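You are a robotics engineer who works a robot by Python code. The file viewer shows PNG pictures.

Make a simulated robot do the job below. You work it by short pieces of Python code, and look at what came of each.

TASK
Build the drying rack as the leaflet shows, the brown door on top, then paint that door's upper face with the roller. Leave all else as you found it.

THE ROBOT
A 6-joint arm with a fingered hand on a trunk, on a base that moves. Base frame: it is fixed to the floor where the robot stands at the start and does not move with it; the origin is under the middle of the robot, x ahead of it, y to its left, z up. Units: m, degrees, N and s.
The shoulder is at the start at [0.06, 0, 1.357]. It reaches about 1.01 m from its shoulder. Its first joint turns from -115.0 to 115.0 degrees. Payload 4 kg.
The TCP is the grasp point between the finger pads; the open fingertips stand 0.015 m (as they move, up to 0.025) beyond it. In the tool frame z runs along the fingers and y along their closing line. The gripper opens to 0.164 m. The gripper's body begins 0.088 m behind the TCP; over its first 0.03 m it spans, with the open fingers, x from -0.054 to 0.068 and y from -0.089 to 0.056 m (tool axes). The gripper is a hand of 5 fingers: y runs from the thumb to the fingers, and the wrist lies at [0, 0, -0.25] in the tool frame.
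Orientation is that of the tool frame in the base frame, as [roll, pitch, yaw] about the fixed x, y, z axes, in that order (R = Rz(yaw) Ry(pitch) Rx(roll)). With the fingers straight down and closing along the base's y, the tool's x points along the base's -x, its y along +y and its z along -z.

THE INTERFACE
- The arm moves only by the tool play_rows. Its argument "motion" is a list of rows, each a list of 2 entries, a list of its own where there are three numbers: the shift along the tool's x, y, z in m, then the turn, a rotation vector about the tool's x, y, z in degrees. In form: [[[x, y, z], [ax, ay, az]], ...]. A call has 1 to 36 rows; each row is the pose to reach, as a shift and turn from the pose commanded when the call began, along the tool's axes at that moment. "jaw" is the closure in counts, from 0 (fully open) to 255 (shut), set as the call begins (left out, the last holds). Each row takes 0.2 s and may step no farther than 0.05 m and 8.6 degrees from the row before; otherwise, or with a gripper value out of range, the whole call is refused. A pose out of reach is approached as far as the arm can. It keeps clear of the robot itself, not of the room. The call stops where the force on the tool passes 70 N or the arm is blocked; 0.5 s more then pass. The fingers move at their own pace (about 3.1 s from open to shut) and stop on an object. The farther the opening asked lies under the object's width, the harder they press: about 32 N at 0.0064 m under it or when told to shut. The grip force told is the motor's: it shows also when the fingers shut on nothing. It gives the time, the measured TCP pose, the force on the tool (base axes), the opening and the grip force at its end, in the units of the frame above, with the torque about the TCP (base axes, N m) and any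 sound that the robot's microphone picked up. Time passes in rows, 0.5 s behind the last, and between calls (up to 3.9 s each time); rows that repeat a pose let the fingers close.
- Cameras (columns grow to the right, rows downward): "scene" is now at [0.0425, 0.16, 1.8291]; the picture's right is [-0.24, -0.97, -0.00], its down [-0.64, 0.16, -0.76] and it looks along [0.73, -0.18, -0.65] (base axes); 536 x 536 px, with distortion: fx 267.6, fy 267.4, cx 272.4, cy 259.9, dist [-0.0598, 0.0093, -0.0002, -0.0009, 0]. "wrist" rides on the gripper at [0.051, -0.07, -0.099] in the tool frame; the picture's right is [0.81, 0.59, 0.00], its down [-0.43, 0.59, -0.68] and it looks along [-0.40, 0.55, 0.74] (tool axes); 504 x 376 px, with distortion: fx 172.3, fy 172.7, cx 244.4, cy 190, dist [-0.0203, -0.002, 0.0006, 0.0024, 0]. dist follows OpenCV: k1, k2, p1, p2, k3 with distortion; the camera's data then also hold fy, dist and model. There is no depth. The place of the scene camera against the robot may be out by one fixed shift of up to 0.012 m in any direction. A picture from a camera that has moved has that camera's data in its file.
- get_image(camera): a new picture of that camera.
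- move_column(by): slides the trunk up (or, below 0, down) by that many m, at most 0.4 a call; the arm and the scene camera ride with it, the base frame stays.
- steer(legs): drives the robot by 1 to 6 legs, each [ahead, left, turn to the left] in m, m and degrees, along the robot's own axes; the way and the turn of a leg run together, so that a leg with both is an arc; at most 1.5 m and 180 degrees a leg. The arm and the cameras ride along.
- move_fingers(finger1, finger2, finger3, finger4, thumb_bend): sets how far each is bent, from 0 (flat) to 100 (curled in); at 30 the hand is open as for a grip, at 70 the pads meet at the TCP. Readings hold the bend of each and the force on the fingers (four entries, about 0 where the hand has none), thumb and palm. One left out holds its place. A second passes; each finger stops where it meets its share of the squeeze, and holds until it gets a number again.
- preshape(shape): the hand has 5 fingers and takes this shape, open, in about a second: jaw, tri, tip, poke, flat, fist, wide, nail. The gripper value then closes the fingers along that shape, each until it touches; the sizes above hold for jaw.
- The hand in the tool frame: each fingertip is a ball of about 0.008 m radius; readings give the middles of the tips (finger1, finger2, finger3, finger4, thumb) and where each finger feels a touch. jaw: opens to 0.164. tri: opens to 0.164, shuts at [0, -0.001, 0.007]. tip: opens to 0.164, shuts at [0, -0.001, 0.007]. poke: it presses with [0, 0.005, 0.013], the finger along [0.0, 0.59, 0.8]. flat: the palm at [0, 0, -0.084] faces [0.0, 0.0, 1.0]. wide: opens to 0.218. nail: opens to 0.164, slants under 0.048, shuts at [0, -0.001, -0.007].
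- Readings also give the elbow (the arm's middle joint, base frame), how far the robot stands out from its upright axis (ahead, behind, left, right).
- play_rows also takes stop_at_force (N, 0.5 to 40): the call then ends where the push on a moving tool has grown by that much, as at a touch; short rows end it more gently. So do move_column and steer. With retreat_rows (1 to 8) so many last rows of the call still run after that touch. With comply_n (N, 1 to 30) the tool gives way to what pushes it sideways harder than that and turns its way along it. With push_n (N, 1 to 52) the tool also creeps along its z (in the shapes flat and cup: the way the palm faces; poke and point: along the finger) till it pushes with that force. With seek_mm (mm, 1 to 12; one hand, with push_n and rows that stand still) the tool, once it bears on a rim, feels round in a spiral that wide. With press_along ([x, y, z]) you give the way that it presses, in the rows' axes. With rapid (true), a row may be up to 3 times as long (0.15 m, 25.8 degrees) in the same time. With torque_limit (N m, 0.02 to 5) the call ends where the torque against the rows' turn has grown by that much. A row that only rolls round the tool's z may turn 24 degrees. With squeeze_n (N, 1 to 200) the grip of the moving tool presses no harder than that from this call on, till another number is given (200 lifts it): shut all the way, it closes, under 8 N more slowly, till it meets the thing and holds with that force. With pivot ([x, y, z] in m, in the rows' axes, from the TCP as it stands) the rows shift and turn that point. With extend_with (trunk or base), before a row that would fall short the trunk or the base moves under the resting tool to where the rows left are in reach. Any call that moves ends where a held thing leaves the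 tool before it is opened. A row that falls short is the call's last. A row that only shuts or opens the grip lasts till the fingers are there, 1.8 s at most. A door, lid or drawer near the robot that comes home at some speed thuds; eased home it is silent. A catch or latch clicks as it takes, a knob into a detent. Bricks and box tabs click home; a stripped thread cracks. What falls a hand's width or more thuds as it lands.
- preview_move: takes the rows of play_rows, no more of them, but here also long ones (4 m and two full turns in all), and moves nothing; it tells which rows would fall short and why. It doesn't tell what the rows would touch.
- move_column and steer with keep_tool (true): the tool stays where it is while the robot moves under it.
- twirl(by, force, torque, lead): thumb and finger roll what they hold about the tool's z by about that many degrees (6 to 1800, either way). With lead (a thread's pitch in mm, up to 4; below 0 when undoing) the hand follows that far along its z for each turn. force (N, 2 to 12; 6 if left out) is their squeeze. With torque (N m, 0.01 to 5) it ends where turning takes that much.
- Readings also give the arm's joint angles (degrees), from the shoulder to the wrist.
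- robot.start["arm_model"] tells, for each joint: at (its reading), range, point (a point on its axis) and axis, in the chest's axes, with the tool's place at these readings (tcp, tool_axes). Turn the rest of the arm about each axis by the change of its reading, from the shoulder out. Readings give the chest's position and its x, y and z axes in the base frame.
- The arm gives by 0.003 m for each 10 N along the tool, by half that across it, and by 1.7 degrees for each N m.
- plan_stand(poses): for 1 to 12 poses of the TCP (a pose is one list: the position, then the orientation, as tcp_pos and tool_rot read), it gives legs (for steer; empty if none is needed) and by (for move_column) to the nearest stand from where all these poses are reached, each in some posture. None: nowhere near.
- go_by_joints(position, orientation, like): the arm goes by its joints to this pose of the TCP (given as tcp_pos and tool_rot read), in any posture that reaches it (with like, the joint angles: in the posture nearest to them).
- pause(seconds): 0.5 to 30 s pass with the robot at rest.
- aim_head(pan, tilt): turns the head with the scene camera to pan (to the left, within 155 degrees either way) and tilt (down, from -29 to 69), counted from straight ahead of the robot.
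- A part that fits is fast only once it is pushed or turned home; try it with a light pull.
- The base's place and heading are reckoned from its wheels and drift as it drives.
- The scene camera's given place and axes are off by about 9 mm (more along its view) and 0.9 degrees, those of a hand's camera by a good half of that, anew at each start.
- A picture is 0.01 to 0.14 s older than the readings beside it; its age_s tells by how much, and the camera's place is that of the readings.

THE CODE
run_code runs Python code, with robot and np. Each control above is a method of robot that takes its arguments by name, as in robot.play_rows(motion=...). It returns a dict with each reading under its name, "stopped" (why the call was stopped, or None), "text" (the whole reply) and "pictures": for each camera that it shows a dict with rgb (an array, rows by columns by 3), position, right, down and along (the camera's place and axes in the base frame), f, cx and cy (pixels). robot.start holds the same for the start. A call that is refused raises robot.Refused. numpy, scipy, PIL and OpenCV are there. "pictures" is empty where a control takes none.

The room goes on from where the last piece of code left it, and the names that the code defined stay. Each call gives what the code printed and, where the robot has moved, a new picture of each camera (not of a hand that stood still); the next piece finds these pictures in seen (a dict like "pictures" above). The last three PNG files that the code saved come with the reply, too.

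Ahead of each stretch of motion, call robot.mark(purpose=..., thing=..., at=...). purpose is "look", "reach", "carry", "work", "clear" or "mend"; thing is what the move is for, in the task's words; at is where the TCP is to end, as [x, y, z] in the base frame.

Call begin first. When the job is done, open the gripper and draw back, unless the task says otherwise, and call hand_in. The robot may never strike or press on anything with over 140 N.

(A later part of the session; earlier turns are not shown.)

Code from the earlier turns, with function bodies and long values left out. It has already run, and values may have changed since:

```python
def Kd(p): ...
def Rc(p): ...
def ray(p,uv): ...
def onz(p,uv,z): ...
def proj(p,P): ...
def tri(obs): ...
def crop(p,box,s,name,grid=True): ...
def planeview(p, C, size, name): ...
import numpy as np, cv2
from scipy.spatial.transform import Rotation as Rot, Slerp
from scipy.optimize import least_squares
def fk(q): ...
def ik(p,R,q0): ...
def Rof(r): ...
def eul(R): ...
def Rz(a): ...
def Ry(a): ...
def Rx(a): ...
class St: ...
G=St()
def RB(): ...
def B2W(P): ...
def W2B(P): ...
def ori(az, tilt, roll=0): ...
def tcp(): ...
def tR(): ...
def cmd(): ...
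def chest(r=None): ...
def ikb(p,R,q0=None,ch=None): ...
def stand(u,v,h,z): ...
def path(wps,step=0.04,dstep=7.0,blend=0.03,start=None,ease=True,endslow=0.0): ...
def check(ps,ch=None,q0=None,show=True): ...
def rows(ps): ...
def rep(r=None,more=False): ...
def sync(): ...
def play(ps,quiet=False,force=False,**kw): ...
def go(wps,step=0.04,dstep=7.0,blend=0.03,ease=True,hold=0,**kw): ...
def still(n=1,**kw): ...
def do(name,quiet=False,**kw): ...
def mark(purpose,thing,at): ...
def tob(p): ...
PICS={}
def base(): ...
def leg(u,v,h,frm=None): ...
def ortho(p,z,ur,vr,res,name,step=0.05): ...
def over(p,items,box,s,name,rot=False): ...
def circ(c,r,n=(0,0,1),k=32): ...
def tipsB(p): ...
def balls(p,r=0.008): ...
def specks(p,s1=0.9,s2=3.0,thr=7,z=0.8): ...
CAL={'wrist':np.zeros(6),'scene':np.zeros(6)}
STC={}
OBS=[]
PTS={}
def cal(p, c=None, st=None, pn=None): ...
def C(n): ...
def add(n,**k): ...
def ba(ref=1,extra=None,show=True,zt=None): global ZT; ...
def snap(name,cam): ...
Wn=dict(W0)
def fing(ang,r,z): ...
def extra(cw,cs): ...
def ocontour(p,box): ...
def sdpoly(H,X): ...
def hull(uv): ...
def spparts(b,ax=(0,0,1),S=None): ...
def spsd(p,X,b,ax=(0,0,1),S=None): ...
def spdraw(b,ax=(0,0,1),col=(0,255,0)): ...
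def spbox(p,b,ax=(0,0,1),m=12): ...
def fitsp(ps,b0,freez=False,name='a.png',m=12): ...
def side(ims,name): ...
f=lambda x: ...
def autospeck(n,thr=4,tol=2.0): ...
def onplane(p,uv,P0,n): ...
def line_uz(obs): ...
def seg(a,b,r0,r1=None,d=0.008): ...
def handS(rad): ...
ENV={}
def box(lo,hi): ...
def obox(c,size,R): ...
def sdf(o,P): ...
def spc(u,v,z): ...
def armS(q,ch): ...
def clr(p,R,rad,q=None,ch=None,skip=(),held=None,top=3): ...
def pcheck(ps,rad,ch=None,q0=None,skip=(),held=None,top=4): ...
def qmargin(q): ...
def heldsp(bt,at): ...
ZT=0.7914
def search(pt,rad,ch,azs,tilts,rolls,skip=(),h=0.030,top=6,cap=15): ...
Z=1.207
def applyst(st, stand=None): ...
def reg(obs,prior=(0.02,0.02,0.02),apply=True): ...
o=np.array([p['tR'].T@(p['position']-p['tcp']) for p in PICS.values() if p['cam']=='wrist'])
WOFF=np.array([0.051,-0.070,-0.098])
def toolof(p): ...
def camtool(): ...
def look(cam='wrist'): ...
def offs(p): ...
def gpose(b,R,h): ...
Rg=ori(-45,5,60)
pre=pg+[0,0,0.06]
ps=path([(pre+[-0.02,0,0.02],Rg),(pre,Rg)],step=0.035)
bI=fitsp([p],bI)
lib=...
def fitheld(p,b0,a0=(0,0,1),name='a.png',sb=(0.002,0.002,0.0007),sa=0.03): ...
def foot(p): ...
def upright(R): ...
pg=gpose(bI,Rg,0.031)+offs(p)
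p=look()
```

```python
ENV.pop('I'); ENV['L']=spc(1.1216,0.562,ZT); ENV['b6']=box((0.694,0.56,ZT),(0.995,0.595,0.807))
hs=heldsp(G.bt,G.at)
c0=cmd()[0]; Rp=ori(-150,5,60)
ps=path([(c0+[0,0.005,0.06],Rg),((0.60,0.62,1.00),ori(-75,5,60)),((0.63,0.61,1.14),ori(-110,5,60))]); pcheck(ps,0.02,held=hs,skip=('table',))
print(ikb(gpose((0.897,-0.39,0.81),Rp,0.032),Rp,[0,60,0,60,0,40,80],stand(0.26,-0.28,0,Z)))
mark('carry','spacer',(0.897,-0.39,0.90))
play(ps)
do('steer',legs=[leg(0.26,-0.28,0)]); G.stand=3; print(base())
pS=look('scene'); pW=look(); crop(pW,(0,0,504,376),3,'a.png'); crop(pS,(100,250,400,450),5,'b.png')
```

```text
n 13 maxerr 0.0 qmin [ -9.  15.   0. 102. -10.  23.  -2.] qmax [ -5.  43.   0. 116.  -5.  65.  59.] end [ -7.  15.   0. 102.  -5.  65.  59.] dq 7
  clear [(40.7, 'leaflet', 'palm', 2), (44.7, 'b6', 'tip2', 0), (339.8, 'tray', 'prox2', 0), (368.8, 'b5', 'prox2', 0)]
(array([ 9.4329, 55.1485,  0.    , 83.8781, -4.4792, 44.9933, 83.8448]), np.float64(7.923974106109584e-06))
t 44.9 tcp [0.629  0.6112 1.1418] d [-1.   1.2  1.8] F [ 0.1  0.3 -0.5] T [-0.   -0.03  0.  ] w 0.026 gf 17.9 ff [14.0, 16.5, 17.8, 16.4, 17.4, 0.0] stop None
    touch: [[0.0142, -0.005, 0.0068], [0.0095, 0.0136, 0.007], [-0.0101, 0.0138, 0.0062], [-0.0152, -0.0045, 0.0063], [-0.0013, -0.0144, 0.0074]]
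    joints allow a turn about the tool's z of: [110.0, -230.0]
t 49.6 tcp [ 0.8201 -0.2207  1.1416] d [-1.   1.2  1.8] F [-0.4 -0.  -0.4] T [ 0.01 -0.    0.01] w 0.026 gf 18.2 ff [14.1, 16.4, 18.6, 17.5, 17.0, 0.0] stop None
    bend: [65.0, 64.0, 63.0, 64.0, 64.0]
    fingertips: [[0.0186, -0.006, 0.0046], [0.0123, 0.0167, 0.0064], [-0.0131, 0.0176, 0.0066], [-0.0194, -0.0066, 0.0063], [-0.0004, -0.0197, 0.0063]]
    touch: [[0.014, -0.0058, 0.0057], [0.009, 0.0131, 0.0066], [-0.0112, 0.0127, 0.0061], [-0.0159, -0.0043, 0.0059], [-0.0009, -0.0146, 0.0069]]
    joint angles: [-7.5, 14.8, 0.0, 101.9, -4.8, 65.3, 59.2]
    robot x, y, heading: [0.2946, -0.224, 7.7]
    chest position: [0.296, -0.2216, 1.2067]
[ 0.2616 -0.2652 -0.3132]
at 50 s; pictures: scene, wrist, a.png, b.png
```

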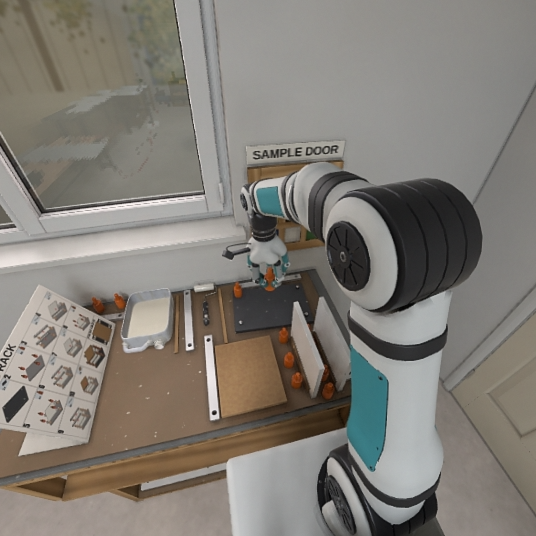

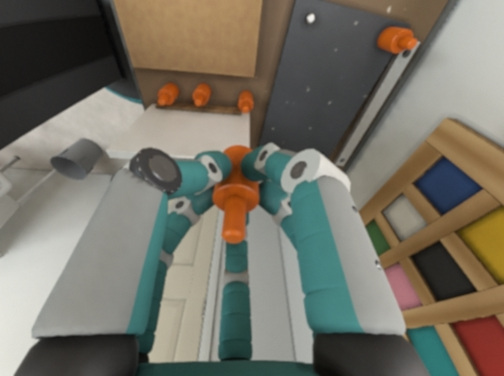

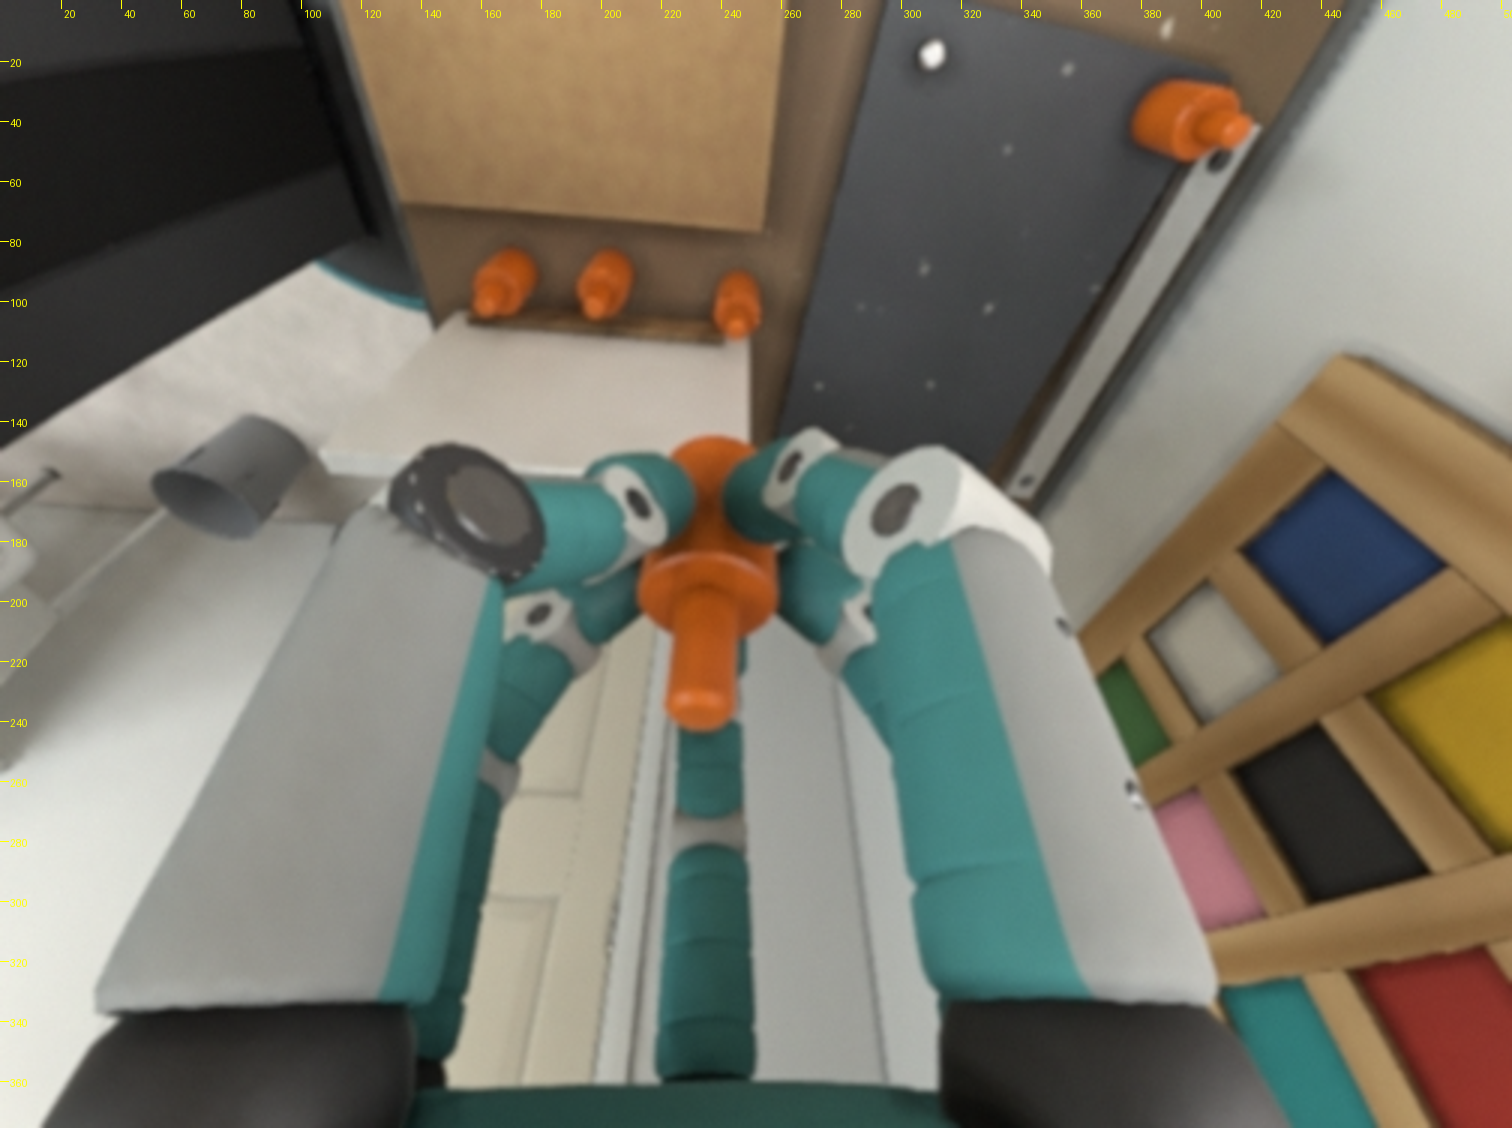

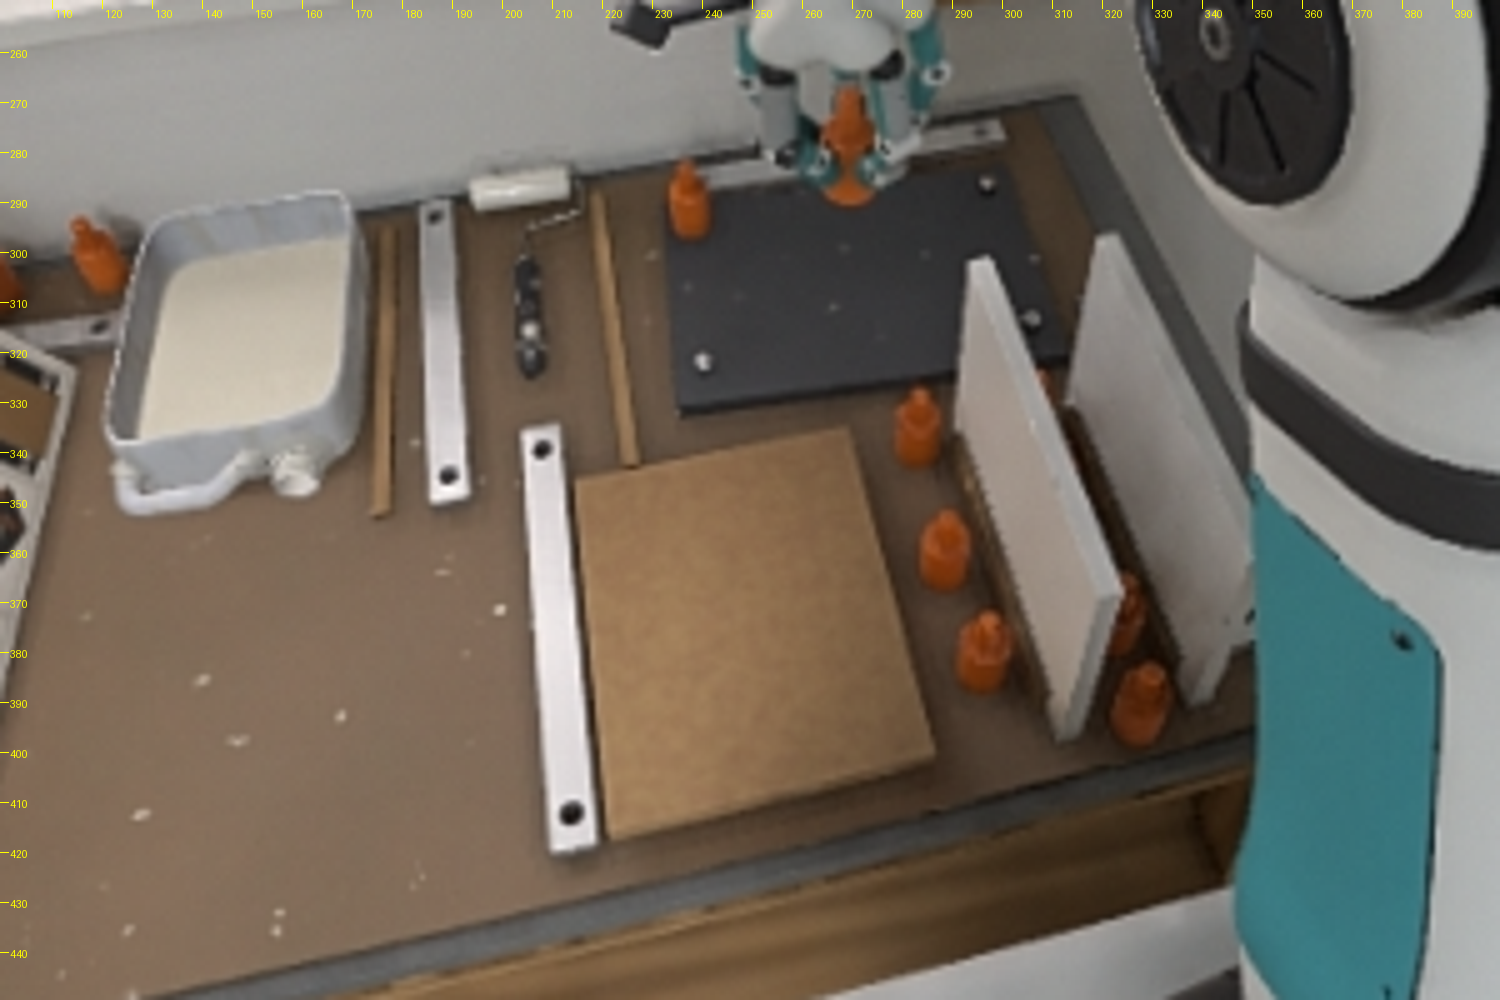

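```python
print(G.n)
add('S23',t1=(140,385.5),t2=(147,397.5),t3=(128,412.3),t4=(125,435.5),t5=(167.7,392.5),t6=(188.2,363.7),h1n=(213.8,412),h1f=(208,339.3),h2n=(189.3,344.3),h2f=(186.6,292.7),pNL=(240,321.5),pFR=(297,286),pNR=(305.8,313),q1=(268.5,299),q2=(266.2,311),q3=(281.7,300.3),q4=(237,306.8),q6=(247.5,308.5),t16=(230,300.3),dFL=(214.5,346),dNL=(221,417),dNR=(286.3,400),dFR=(269,335.3),w1f=(295.3,301.3),w1n=(321,368),w2f=(321,297),Btop=(283.8,328),Ctop=(289,353),Dtop=(297.5,373.7),Etop=(330,383.7),h3r=(296,275.7),FL1top=(236.7,282.3),h5r=(119.7,314.7),Jtop=(115.5,293.7))
add('W24',pNL=(310.3,17.5),q4=(355.3,22.3),q6=(335.3,49.3),q2=(307.5,88.8),q1=(329,102),q3=(309.7,127.7),q5=(364.7,95.5),t16=(388.3,8.7),h3l=(405.7,53),h3r=(341.7,160),dNR=(133,67),dFR=(253.7,76.3),Btop=(245,109),Ctop=(197.5,101.7),Dtop=(161,101),w1n=(107,153),FL1top=(411.5,42),q7=(272.5,128))
add('S2',q6=(289.8,298.3),q7=(318.3,306.1)); add('S23',q7=(279.3,316.7))
add('W6',q1=(64.4,35.2),q4=(282.4,51.9),q5=(138.1,132.1),t16=(285.7,119.7))
ba(extra=extra); applyst(STC[3])
for k in('pNL','pFL','pFR','FL1top','q1','q2','q3','q4','q5','q6','q7','h3l','h3r','Btop','Ctop','Dtop','Etop','w1f','w1n','w2f','w2n','dNR','dNL','dFR','dFL'): print(k,PTS[k])
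print(onz(C('S23'),[(305.8,313),(297,286),(240,321.5)],0.82)); print(base())
```

```text
24
wrist [ 3.4 -3.4  6.9] [-0.06  1.05 -0.16] sd [0.3 1.4 1.5] scene [ 3.5  1.1 -3.3] [-0.74 -0.37 -0.77] ZT 0.7909 +- 0.0021 {0: array([-0.1, -3.7, -0.1]), 2: array([-0.2,  0.8,  0. ]), 3: array([-1.5, -0.4,  0.2])}
S0 43 rms 0.38 []
S1 19 rms 0.45 []
S11 10 rms 0.26 []
S2 28 rms 1.24 [('q7', array([ 6.4, -1.2]))]
S23 34 rms 0.52 [('q3', array([ 2.2, -0.2]))]
S5 19 rms 0.31 []
W0 7 rms 0.60 []
W1 21 rms 0.26 []
W10 11 rms 0.37 []
W11 8 rms 0.50 []
W2 11 rms 0.18 []
W24 18 rms 3.76 [('q7', array([ -0. , -15.9]))]
W3 10 rms 0.13 []
W5 6 rms 0.10 []
W6 4 rms 0.16 []
pNL [ 0.9219 -0.1311  0.8191]
pFL [ 1.0725 -0.1416  0.8188]
pFR [ 1.0547 -0.4002  0.8167]
FL1top [ 1.059  -0.1396  0.8958]
q1 [ 1.0168 -0.2626  0.8095]
q2 [ 0.9587 -0.2413  0.8082]
q3 [ 0.992  -0.3241  0.8153]
q4 [ 1.0038 -0.1287  0.8101]
q5 [ 1.0878 -0.2407  0.8098]
q6 [ 0.9871 -0.1692  0.8082]
q7 [ 0.8853 -0.2798  0.8557]
h3l [ 1.1276 -0.159   0.8032]
h3r [ 1.1283 -0.4183  0.8054]
Btop [ 0.8266 -0.2762  0.8651]
Ctop [ 0.7299 -0.2704  0.8643]
Dtop [ 0.6543 -0.2771  0.8612]
Etop [ 0.5996 -0.3635  0.8688]
w1f [ 0.8364 -0.3157  0.9918]
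w1n [ 0.5996 -0.3171  0.9917]
w2f [ 0.8417 -0.4084  0.985 ]
w2n [ 0.5937 -0.3988  1.0036]
dNR [ 0.5987 -0.2281  0.8249]
dNL [ 0.5973 -0.0282  0.8221]
dFR [ 0.8372 -0.2257  0.8249]
dFL [ 0.8332 -0.0287  0.8299]
[[ 0.9048 -0.391   0.82  ]
 [ 1.0525 -0.3992  0.82  ]
 [ 0.9219 -0.1305  0.82  ]]
[ 0.2612 -0.2679 -0.0897]
at 50 s; pictures: none, as the robot has not moved
```

```python
OBS[:]=[o for o in OBS if o[1] not in('q7','FL1top') and not(o[0]=='S23' and o[1]=='q3')]
PIN=dict(NL=np.array([0.9219,-0.1311]),FL=np.array([1.0715,-0.1416]),FR=np.array([1.0535,-0.4005]),NR=np.array([0.904,-0.390]))
ENV.update(B=spc(0.8266,-0.2762,ZT),C=spc(0.7299,-0.2704,ZT),D=spc(0.6543,-0.2771,ZT),door1=box((0.598,-0.329,ZT),(0.84,-0.309,0.99)),door2=box((0.598,-0.418,ZT),(0.842,-0.398,0.99)))
Rp=ori(-150,5,60); hov=np.r_[PIN['NR'],0.82+0.028]-Rp@G.bt
ps=path([((0.90,-0.33,1.09),Rp),(hov+[0.015,0.005,0.12],Rp),(hov,Rp)],blend=0.03); pcheck(ps,0.02,held=hs)
mark('carry','spacer',hov); play(ps)
p=look(); print(foot(p),Rc(p)@G.ac)
over(p,[(circ(np.r_[PIN['NR'],0.819],0.0065),(255,0,0))]+spdraw(foot(p),Rc(p)@G.ac),(170,80,310,250),7,'a.png')
```

```text
n 14 maxerr 0.0 qmin [-6. 16.  0. 81. -5. 49. 60.] qmax [ 11.  52.   0. 101.  -3.  67.  85.] end [11. 52.  0. 83. -4. 49. 82.] dq 5
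  clear [(20.3, 'door2', 'prox3', 13), (33.4, 'door1', 'prox3', 13), (33.5, 'plate', 'held', 13), (51.6, 'table', 'held', 13)]
t 53.5 tcp [ 0.9058 -0.3874  0.8886] d [0.2 1.3 1.3] F [-0.8  0.2  0. ] T [-0.03  0.05 -0.04] w 0.0246 gf 17.6 ff [13.8, 16.7, 19.4, 16.9, 18.3, 0.1] stop None
    touch: [[0.0143, -0.0042, 0.0056], [0.0088, 0.0128, 0.0076], [-0.0107, 0.0134, 0.007], [-0.0157, -0.0044, 0.0067], [-0.0013, -0.0151, 0.0063]]
    joints allow a turn about the tool's z of: [90.0, -250.0]
[ 0.9038 -0.3893  0.8483] [-0.008  -0.0234  0.9997]
at 54 s; pictures: scene, wrist, a.png
```

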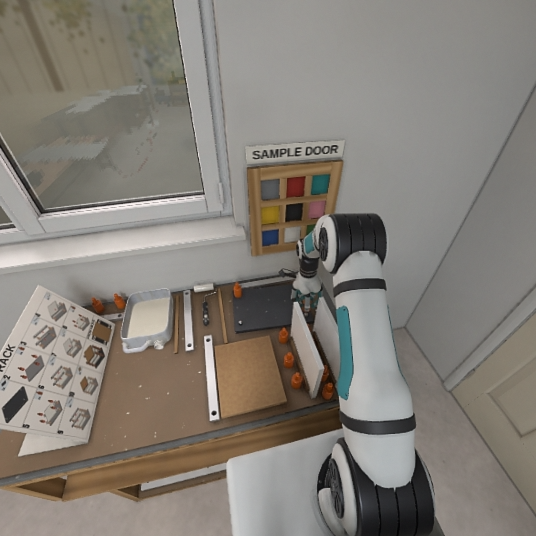

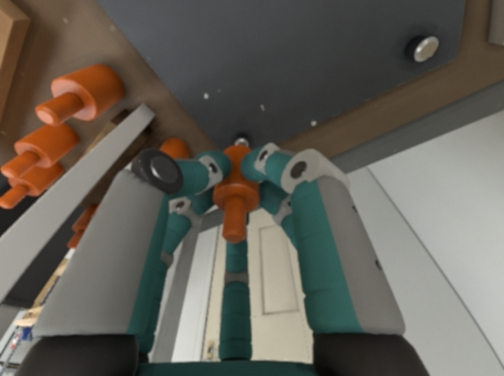

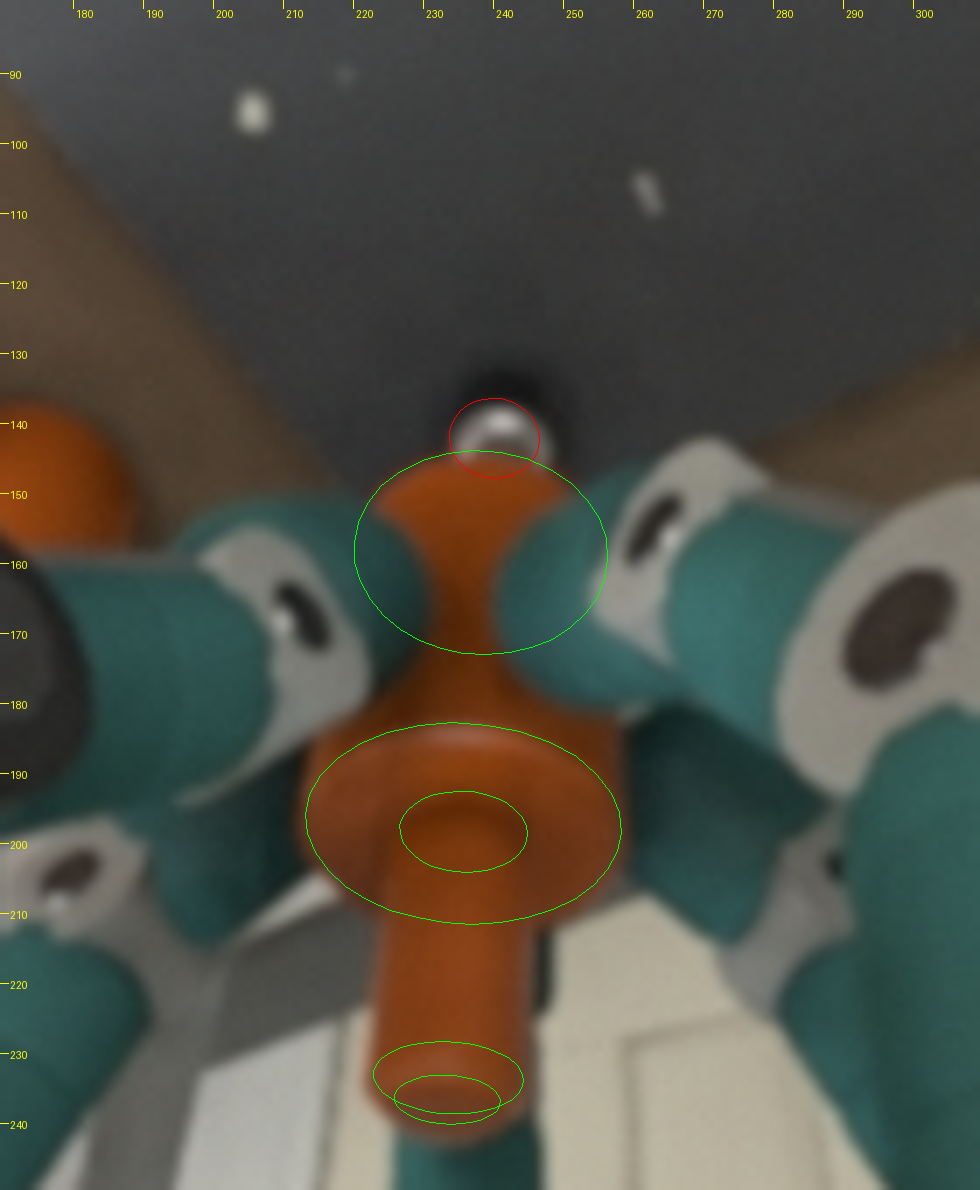

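```python
x=onz(p,[(241.2,143.2),(426.5,48.5)],0.8195); print(x)
def seat(p,xy,zseat,thing='spacer',F=9,fast=0.0,top=None):
    f=foot(p); d=np.r_[np.array(xy)-f[:2],0]; c0=cmd()[0]; dz=zseat-f[2]; print('shift',(d*1e3).round(1),'drop %.4f'%dz)
    mark('work',thing,c0+d+[0,0,dz])
    w=[(c0+d+[0,0,-0.008],None),(c0+d+[0,0,dz-0.009],None)]
    go(w,step=0.004,blend=0.002,ease=False,stop_at_force=F)
    p=look(); print('foot',foot(p).round(4),'above seat %.1f mm'%((foot(p)[2]-zseat)*1e3)); return p
p=seat(p,x[0,:2],0.8095)
```

```text
[[ 0.9045 -0.3912  0.8195]
 [ 1.055  -0.4021  0.8195]]
shift [ 0.6 -1.9  0. ] drop -0.0388
t 56.9 tcp [ 0.907  -0.3895  0.8482] d [0.7 1.1 8.7] F [-4.2 -1.7  3.3] T [-0.07  0.09  0.05] w 0.0255 gf 18.0 ff [12.8, 16.6, 20.3, 17.9, 17.5, 0.0] stop stopped in row 13: the force on the tool changed by as much as was asked; the commanded pose now lies on the row's line, as far along as the tool got
    touch: [[0.0141, -0.0059, 0.0052], [0.0091, 0.0143, 0.007], [-0.0114, 0.0141, 0.007], [-0.0162, -0.0039, 0.0059], [-0.001, -0.0145, 0.0063]]
    joints allow a turn about the tool's z of: [90.0, -250.0]
    stopped in row 13: the force on the tool changed by as much as was asked; the commanded pose now lies on the row's line, as far along as the tool got
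foot [ 0.9026 -0.3917  0.8069] above seat -2.6 mm
at 57 s; pictures: scene, wrist
```

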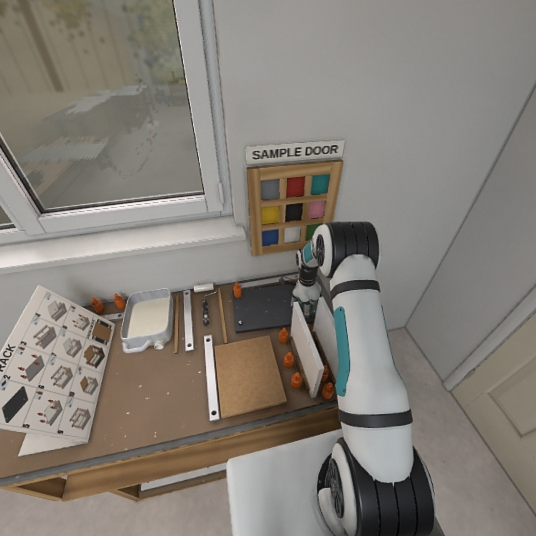

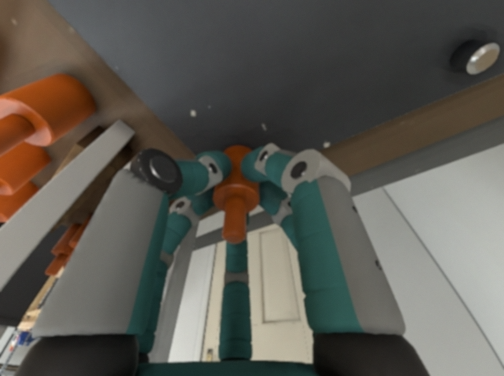

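```python
def release(jaw=172,thing='spacer',up=0.07):
    c0,R0=cmd(); mark('clear',thing,c0+[0,0,up]); play([(c0+[0,0,0.001],R0)],jaw=jaw,quiet=True,force=True); 
    if G.r['grip_force']>1 or G.r['grip_width']<0.164*(1-jaw/255)-0.008: still(1,quiet=True)
    print('open',G.r['grip_width'],G.r['grip_force'])
ENV['NR1']=spc(0.904,-0.391,0.81); PIN['NR']=np.array([0.904,-0.391]); PIN['FR']=np.array([1.0545,-0.4015])
c0=cmd()[0]; RJ=ori(-20,25,60)
ps=path([(c0+[0.004,0,0.07],Rp),((0.94,-0.35,0.99),ori(-135,5,60)),((0.95,-0.25,1.02),ori(-70,14,60)),((0.97,-0.22,1.0),RJ)]); pcheck(ps,0.033)
release(175); play(ps)
p=look(); 
mark('reach','spacer',(1.11,0.35,0.90))
do('steer',legs=[leg(0.265,0.25,0)]); G.stand=4; print(base())
pS=look('scene'); pW=look(); crop(pW,(0,0,504,376),3,'a.png'); crop(pS,(150,240,450,440),5,'b.png'); print(G.n)
```

```text
n 23 maxerr 0.0 qmin [ -9.  35.   0.  79. -27.  27. -10.] qmax [10. 55.  0. 98. -4. 60. 83.] end [ -9.  35.   0.  98. -27.  27. -10.] dq 5
  clear [(7.6, 'NR1', 'tip2', 0), (19.2, 'door2', 'mid3', 0), (28.5, 'door1', 'prox3', 2), (32.9, 'plate', 'tip0', 0)]
open 0.0505 0.0
t 63.7 tcp [ 0.9679 -0.2183  0.9969] d [-2.1  1.7 -3.1] F [0.3 0.1 0.2] T [0.02 0.01 0.  ] w 0.0506 gf 0.0 ff [0.1, 0.0, 0.0, 0.0, 0.0, 0.0] stop None
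    joints allow a turn about the tool's z of: [180.0, -160.0]
t 71.0 tcp [0.9722 0.2067 0.9972] d [-2.1  1.7 -3.1] F [ 0.4 -0.1 -0.6] T [-0.03  0.05 -0.01] w 0.0506 gf 0.1 ff [0.0, 0.0, 0.0, 0.1, 0.1, 0.1] stop stopped in leg 1: the robot was blocked (the scanner: something stands in the base's way); the commanded pose is now the measured one
    bend: [57.0, 57.0, 57.0, 58.0, 58.0]
    fingertips: [[0.0316, -0.011, 0.0073], [0.0206, 0.0266, 0.0069], [-0.0202, 0.0271, 0.0061], [-0.0321, -0.0097, 0.0073], [-0.0001, -0.0341, 0.0066]]
    joint angles: [-8.7, 34.5, 0.0, 99.2, -26.7, 26.6, -9.3]
    robot x, y, heading: [0.2401, 0.2005, 7.5]
    chest position: [0.2424, 0.2037, 1.2069]
    stops so far: 1
    stopped in leg 1: the robot was blocked (the scanner: something stands in the base's way); the commanded pose is now the measured one
[ 0.2647  0.1601 -0.2897]
29
at 71 s; pictures: scene, wrist, a.png, b.png
```

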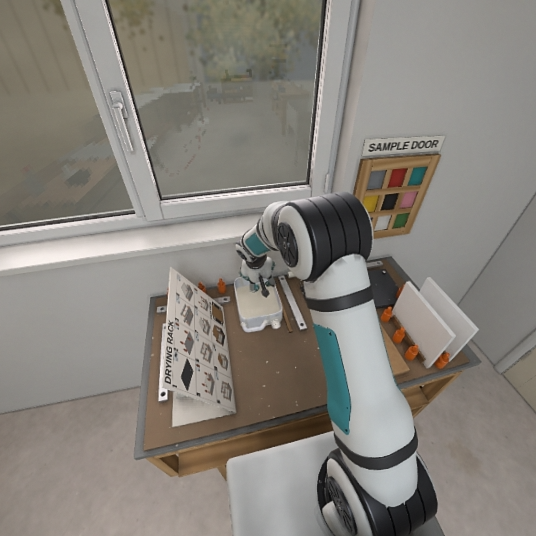

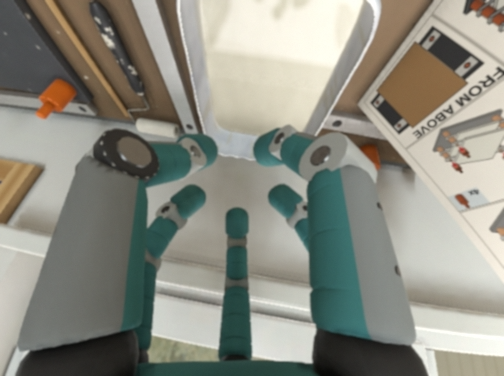

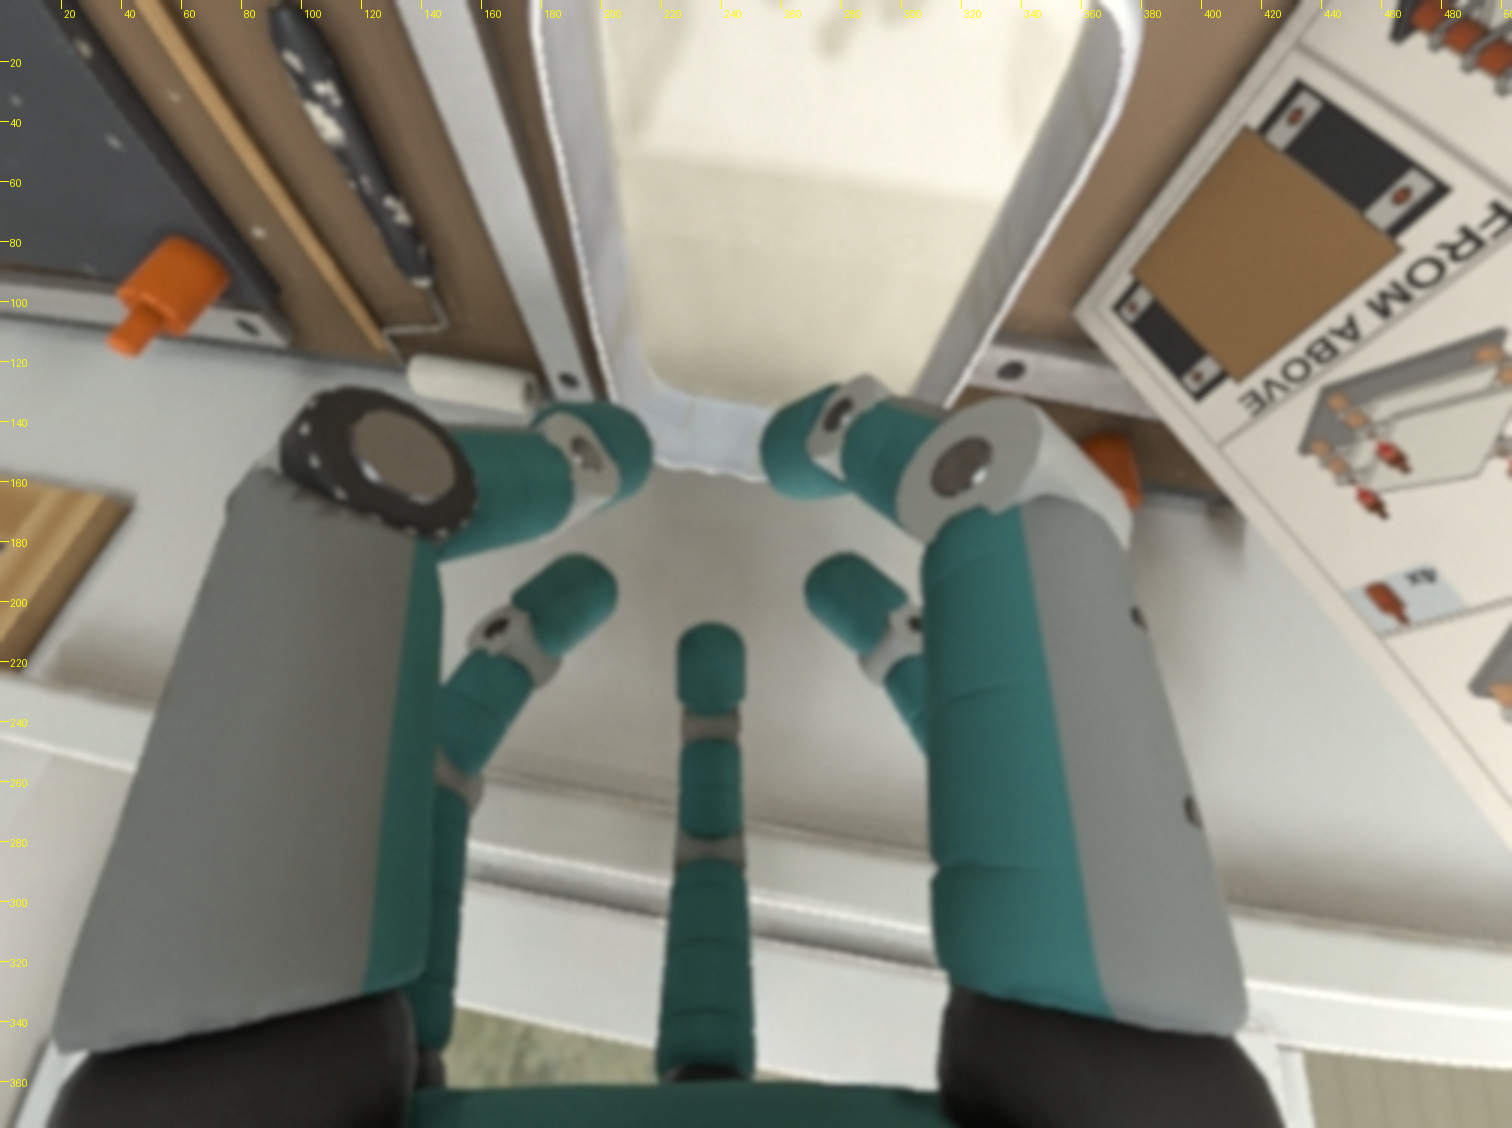

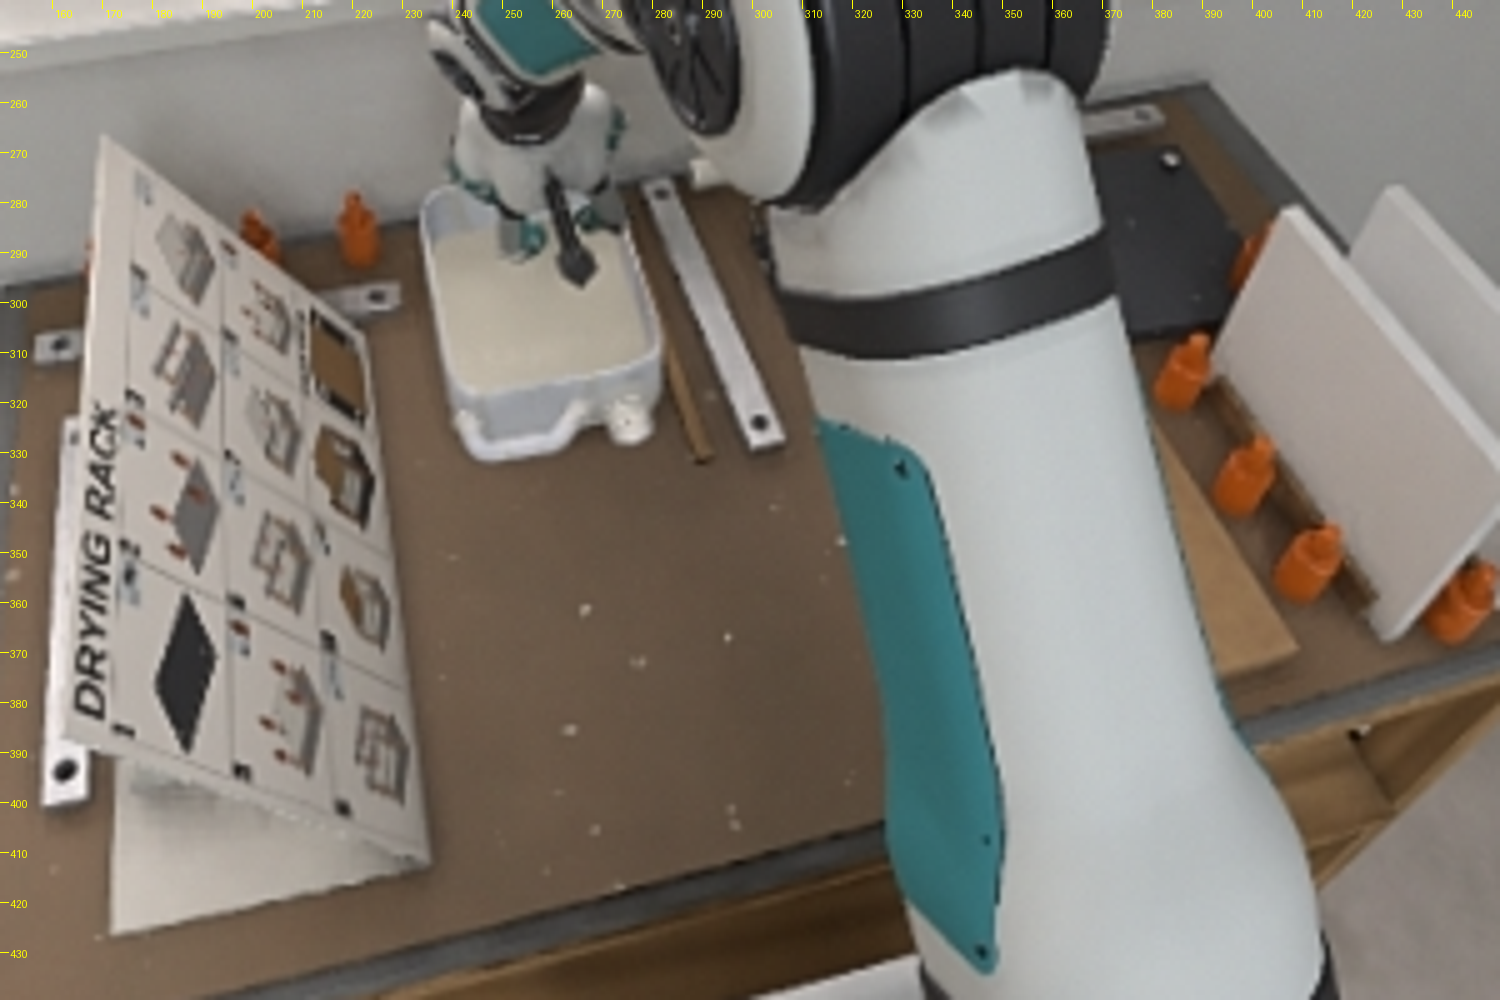

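```python
sync()
add('S28',t1=(266.6,361.3),t2=(277.2,371.7),t3=(263.5,385.2),t4=(268.4,405.3),t5=(295,366.7),h5r=(225,298.7),h5l=(161.5,308.3),h6n=(162.5,393.3),h2n=(301.3,324),h2f=(281.6,278),pFR=(383.5,271.3),h3r=(378,262.6),Jtop=(220.3,278.7),Ktop=(200,282.5),lbT=(170,266.5),lfT=(162,386),dNR=(409,369),Dtop=(414.7,346),Ctop=(401.5,328),Btop=(389.2,307.7))
add('W29',h5r=(336.3,123),h2f=(188.8,126),h3l=(82.3,108.3),t16=(85.3,76.7),q4=(37.3,46.5),lbB=(357.5,104.5))
reg([o for o in OBS if o[0] in('S28','W29') and o[1] in PTS])
print(base(),tri([(C(n),uv) for n,a,uv in OBS if a=='Jtop']),tri([(C(n),uv) for n,a,uv in OBS if a=='Ktop']))
ENV['J']=spc(1.128,0.347,ZT)
for z in(1.207,1.14):
    b=base(); print(z); search((1.128,0.347,ZT),0.023,stand(b[0],b[1],b[2],z),range(-20,41,10),(22,25),range(-40,100,10),skip=('J','table'),h=0.062,top=3)
```

```text
stand [0.37 1.67 0.1 ] res [[-0.1, -0.1], [-0.1, 0.1], [0.1, -0.1], [-0.1, 0.1], [0.0, 0.1], [-0.2, 0.0], [0.3, 0.2], [0.0, -0.2], [0.2, 0.2], [0.0, -0.0], [0.3, -0.3], [0.1, 0.2], [-0.3, 0.3], [0.5, -0.2], [-0.5, 0.8], [0.0, -0.0], [1.0, -0.1], [0.7, -0.1], [0.3, -0.7], [0.5, 0.4], [0.7, 0.1], [0.5, -0.1], [0.3, -0.2], [-0.6, -0.1], [-4.0, 0.7]]
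[ 0.2648  0.1608 -0.1938] (array([1.1315, 0.3483, 0.8615]), [array([-0.6, -0.5]), array([ 0. , -0.2]), array([-0.2, -0.1]), array([0. , 0.4]), array([ 0.1, -0. ]), array([0.2, 0.3]), array([0.1, 0.2])]) (array([1.1277, 0.4347, 0.8612]), [array([-0. ,  0.1]), array([0.6, 0.4]), array([-0.5, -0.4]), array([-0.3,  0.1]), array([-0.1,  0.3])])
1.207
-10 25 50 [-17.  78.   0.  41. -17.  40. -13.] [(12.9, 'tray', 'tip3'), (14.1, 'wall', 'prox2'), (21.4, 'leaflet', 'prox0')]
-20 25 50 [-18.  81.   0.  34. -21.  47.  -0.] [(12.5, 'tray', 'tip3'), (13.1, 'wall', 'prox2'), (21.6, 'leaflet', 'prox0')]
-20 25 60 [-18.  81.   0.  34. -21.  47. -10.] [(12.6, 'wall', 'prox2'), (15.1, 'tray', 'mid4'), (20.2, 'leaflet', 'prox0')]
1.14
-10 25 50 [-17.  70.   0.  45. -16.  43. -14.] [(12.9, 'tray', 'tip3'), (14.1, 'wall', 'prox2'), (21.4, 'leaflet', 'prox0')]
-20 25 50 [-18.  73.   0.  39. -20.  49.  -2.] [(12.5, 'tray', 'tip3'), (13.1, 'wall', 'prox2'), (21.6, 'leaflet', 'prox0')]
-20 25 60 [-18.  73.   0.  39. -20.  49. -12.] [(12.6, 'wall', 'prox2'), (15.1, 'tray', 'mid4'), (20.2, 'leaflet', 'prox0')]
at 71 s; pictures: none, as the robot has not moved
```

```python
RJ=ori(-10,25,50); bJ=np.array([1.128,0.347,ZT]); pg=gpose(bJ,RJ,0.062); pre=pg+[-0.012,0,0.04]
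ps=path([(pre+[-0.03,-0.02,0.04],RJ),(pre,RJ)],step=0.035); pcheck(ps,0.026)
play(ps,jaw=202)
p=look(); print(offs(p)); bJ=fitsp([p],bJ)
```

```text
n 9 maxerr 0.0 qmin [-17.  36.   0.  51. -26.  27. -12.] qmax [ -9.  69.   0.  97. -18.  38.  -9.] end [-17.  69.   0.  51. -18.  38. -12.] dq 8
  clear [(7.3, 'sill', 'palm', 7), (24.5, 'wall', 'prox2', 8), (27.5, 'J', 'tip0', 8), (31.0, 'leaflet', 'prox0', 8)]
t 73.3 tcp [1.1116 0.3493 0.899 ] d [-1.5  1.8 -0.2] F [-0.4 -0.8  0.1] T [ 0.03 -0.01  0.04] w 0.0341 gf 0.1 ff [0.1, 0.1, 0.1, 0.1, 0.0, 0.0] stop None
    joints allow a turn about the tool's z of: [180.0, -160.0]
    stops so far: 1
[ 0.0006 -0.0001  0.0002]
spacer [1.1295 0.3496 0.7909] rms 0.37 n 186
at 73 s; pictures: scene, wrist, a.png
```

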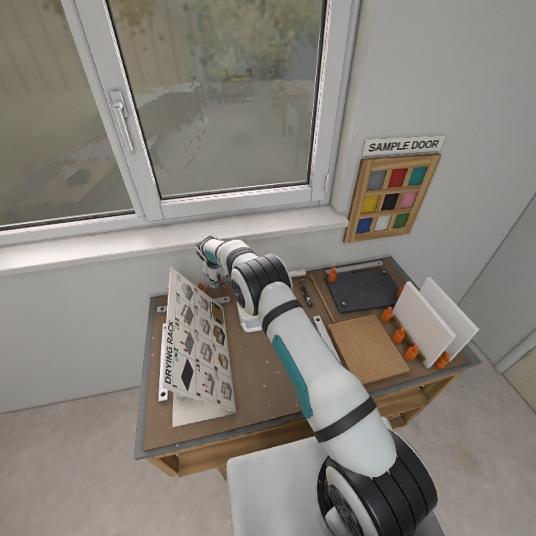

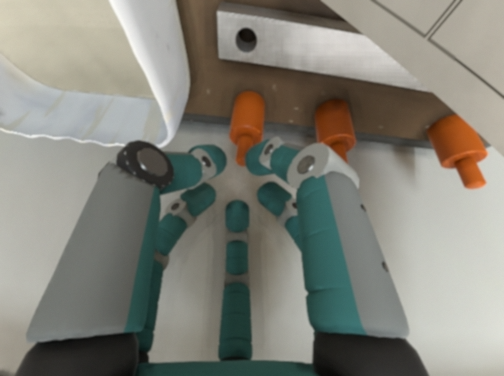

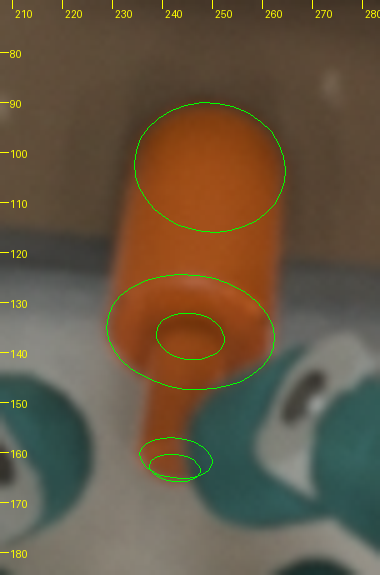

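```python
G.b5pic=G.last
_pc=pcheck
def pcheck(ps,rad,ch=None,q0=None,skip=(),held=None,top=4,lim=3,qlim=3):
    Q,E=check(ps,ch,q0); best={}
    for i,((p,R),q) in enumerate(zip(ps,Q)):
        for d,k,n in clr(p,R,rad,q,ch,skip,held,top=6):
            if k not in best or d<best[k][0]: best[k]=(d,k,n,i)
    o=sorted(best.values()); print('  clear',o[:top])
    assert o[0][0]>=lim and E.max()<2 and min(qmargin(q) for q in Q)>=qlim,'path not clear'
    return Q
ENV['K']=spc(*fitsp([p],np.array([1.1277,0.4347,ZT]),name=None)); ENV['L']=spc(*fitsp([p],np.array([1.1216,0.562,ZT]),name=None))
pg=gpose(bJ,RJ,0.063)+offs(p)
ps=path([(pg+[-0.003,0,0.022],RJ),(pg,RJ)],step=0.015,blend=0.005); pcheck(ps,0.025,skip=('J',))
play(ps,quiet=True); p0=look()
still(3,jaw=255,squeeze_n=18); rep(more=True)
p=look(); fitheld(p,bJ)
```

```text
spacer [1.1263 0.4359 0.7909] rms 0.43 n 170
spacer [1.1217 0.5623 0.7909] rms 0.95 n 237
n 5 maxerr 0.0 qmin [-17.  70.   0.  41. -17.  39. -13.] qmax [-17.  77.   0.  50. -17.  40. -12.] end [-17.  77.   0.  41. -17.  40. -13.] dq 3
  clear [(10.9, 'sill', 'palm', 0), (10.9, 'wall', 'prox2', 4), (14.6, 'tray', 'tip3', 4), (20.6, 'leaflet', 'prox0', 4)]
t 76.6 tcp [1.1267 0.3504 0.8607] d [-0.6  0.4  0.3] F [-0.4  0.6  1.2] T [0.03 0.04 0.01] w 0.0099 gf 12.3 ff [11.9, 11.5, 11.7, 10.5, 13.2, 0.0] stop None
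    mean force: [0.11, 0.06, 0.26]
    touch: [[0.0075, -0.0036, 0.0079], [0.005, 0.0046, 0.007], [-0.0037, 0.0058, 0.0049], [-0.0077, -0.0014, 0.0053], [-0.0002, -0.007, 0.0065]]
    joints allow a turn about the tool's z of: [180.0, -160.0]
    stops so far: 1
t 76.6 tcp [1.1267 0.3504 0.8607] d [-0.6  0.4  0.3] F [-0.4  0.6  1.2] T [0.03 0.04 0.01] w 0.0099 gf 12.3 ff [11.9, 11.5, 11.7, 10.5, 13.2, 0.0] stop None
    mean force: [0.11, 0.06, 0.26]
    bend: [68.0, 68.0, 68.0, 68.0, 67.0]
    fingertips: [[0.0122, -0.0039, 0.0071], [0.0074, 0.0099, 0.0059], [-0.0084, 0.0097, 0.0056], [-0.0115, -0.0043, 0.005], [0.0003, -0.0126, 0.0062]]
    touch: [[0.0075, -0.0036, 0.0079], [0.005, 0.0046, 0.007], [-0.0037, 0.0058, 0.0049], [-0.0077, -0.0014, 0.0053], [-0.0002, -0.007, 0.0065]]
    joint angles: [-16.6, 76.9, 0.0, 41.7, -16.5, 40.0, -12.8]
    joints allow a turn about the tool's z of: [180.0, -160.0]
    robot x, y, heading: [0.2401, 0.2005, 7.5]
    chest position: [0.2426, 0.2041, 1.2077]
    stops so far: 1
held foot [1.1352 0.3475 0.791 ] axis [0.006 0.031 1.   ] n 140 rms 0.29 in tool [ 0.0148 -0.0142  0.0665] tips off axis [ 4.2 -4.5 -2.8] grip height 0.0635
at 77 s; pictures: scene, wrist, a.png
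```

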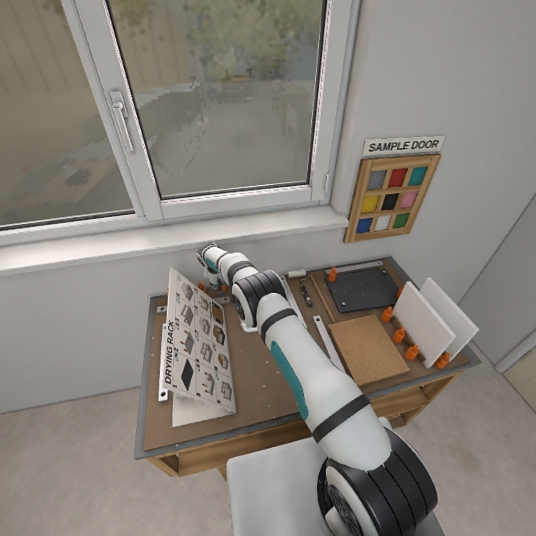

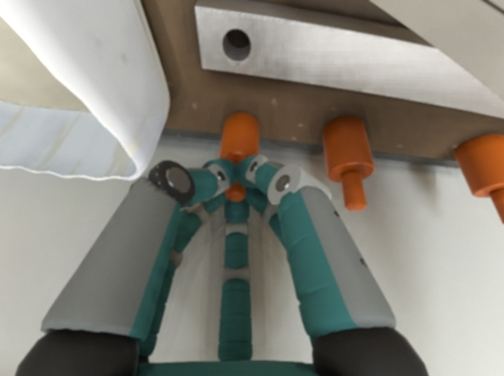

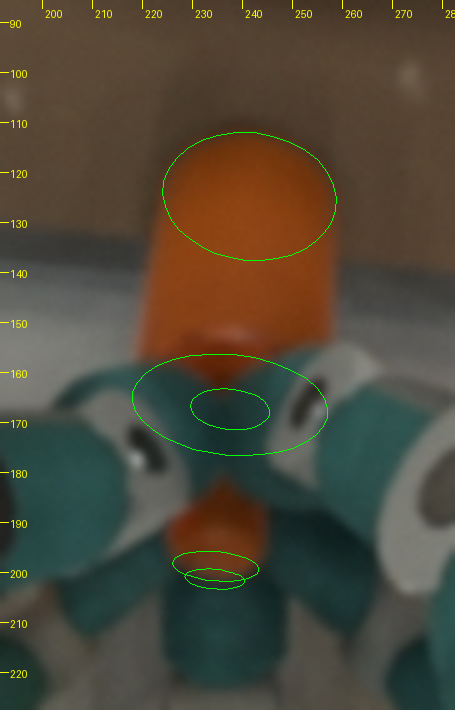

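```python
b0=fitsp([p0],bJ,name=None)
side([over(p0,spdraw(b0),(200,95,285,220),7,None),over(p,[],(200,95,285,220),7,None)],'a.png')
print(toolof(p0),toolof(p))
```

```text
spacer [1.1301 0.3491 0.7909] rms 0.32 n 198
(array([1.1276, 0.3503, 0.8606]), array([[-0.5727,  0.71  ,  0.4098],
       [ 0.7557,  0.651 , -0.0716],
       [-0.3176,  0.2687, -0.9094]])) (array([1.1265, 0.3504, 0.86  ]), array([[-0.5732,  0.7101,  0.409 ],
       [ 0.7552,  0.6515, -0.0727],
       [-0.3181,  0.2672, -0.9096]]))
at 77 s; pictures: a.png
```

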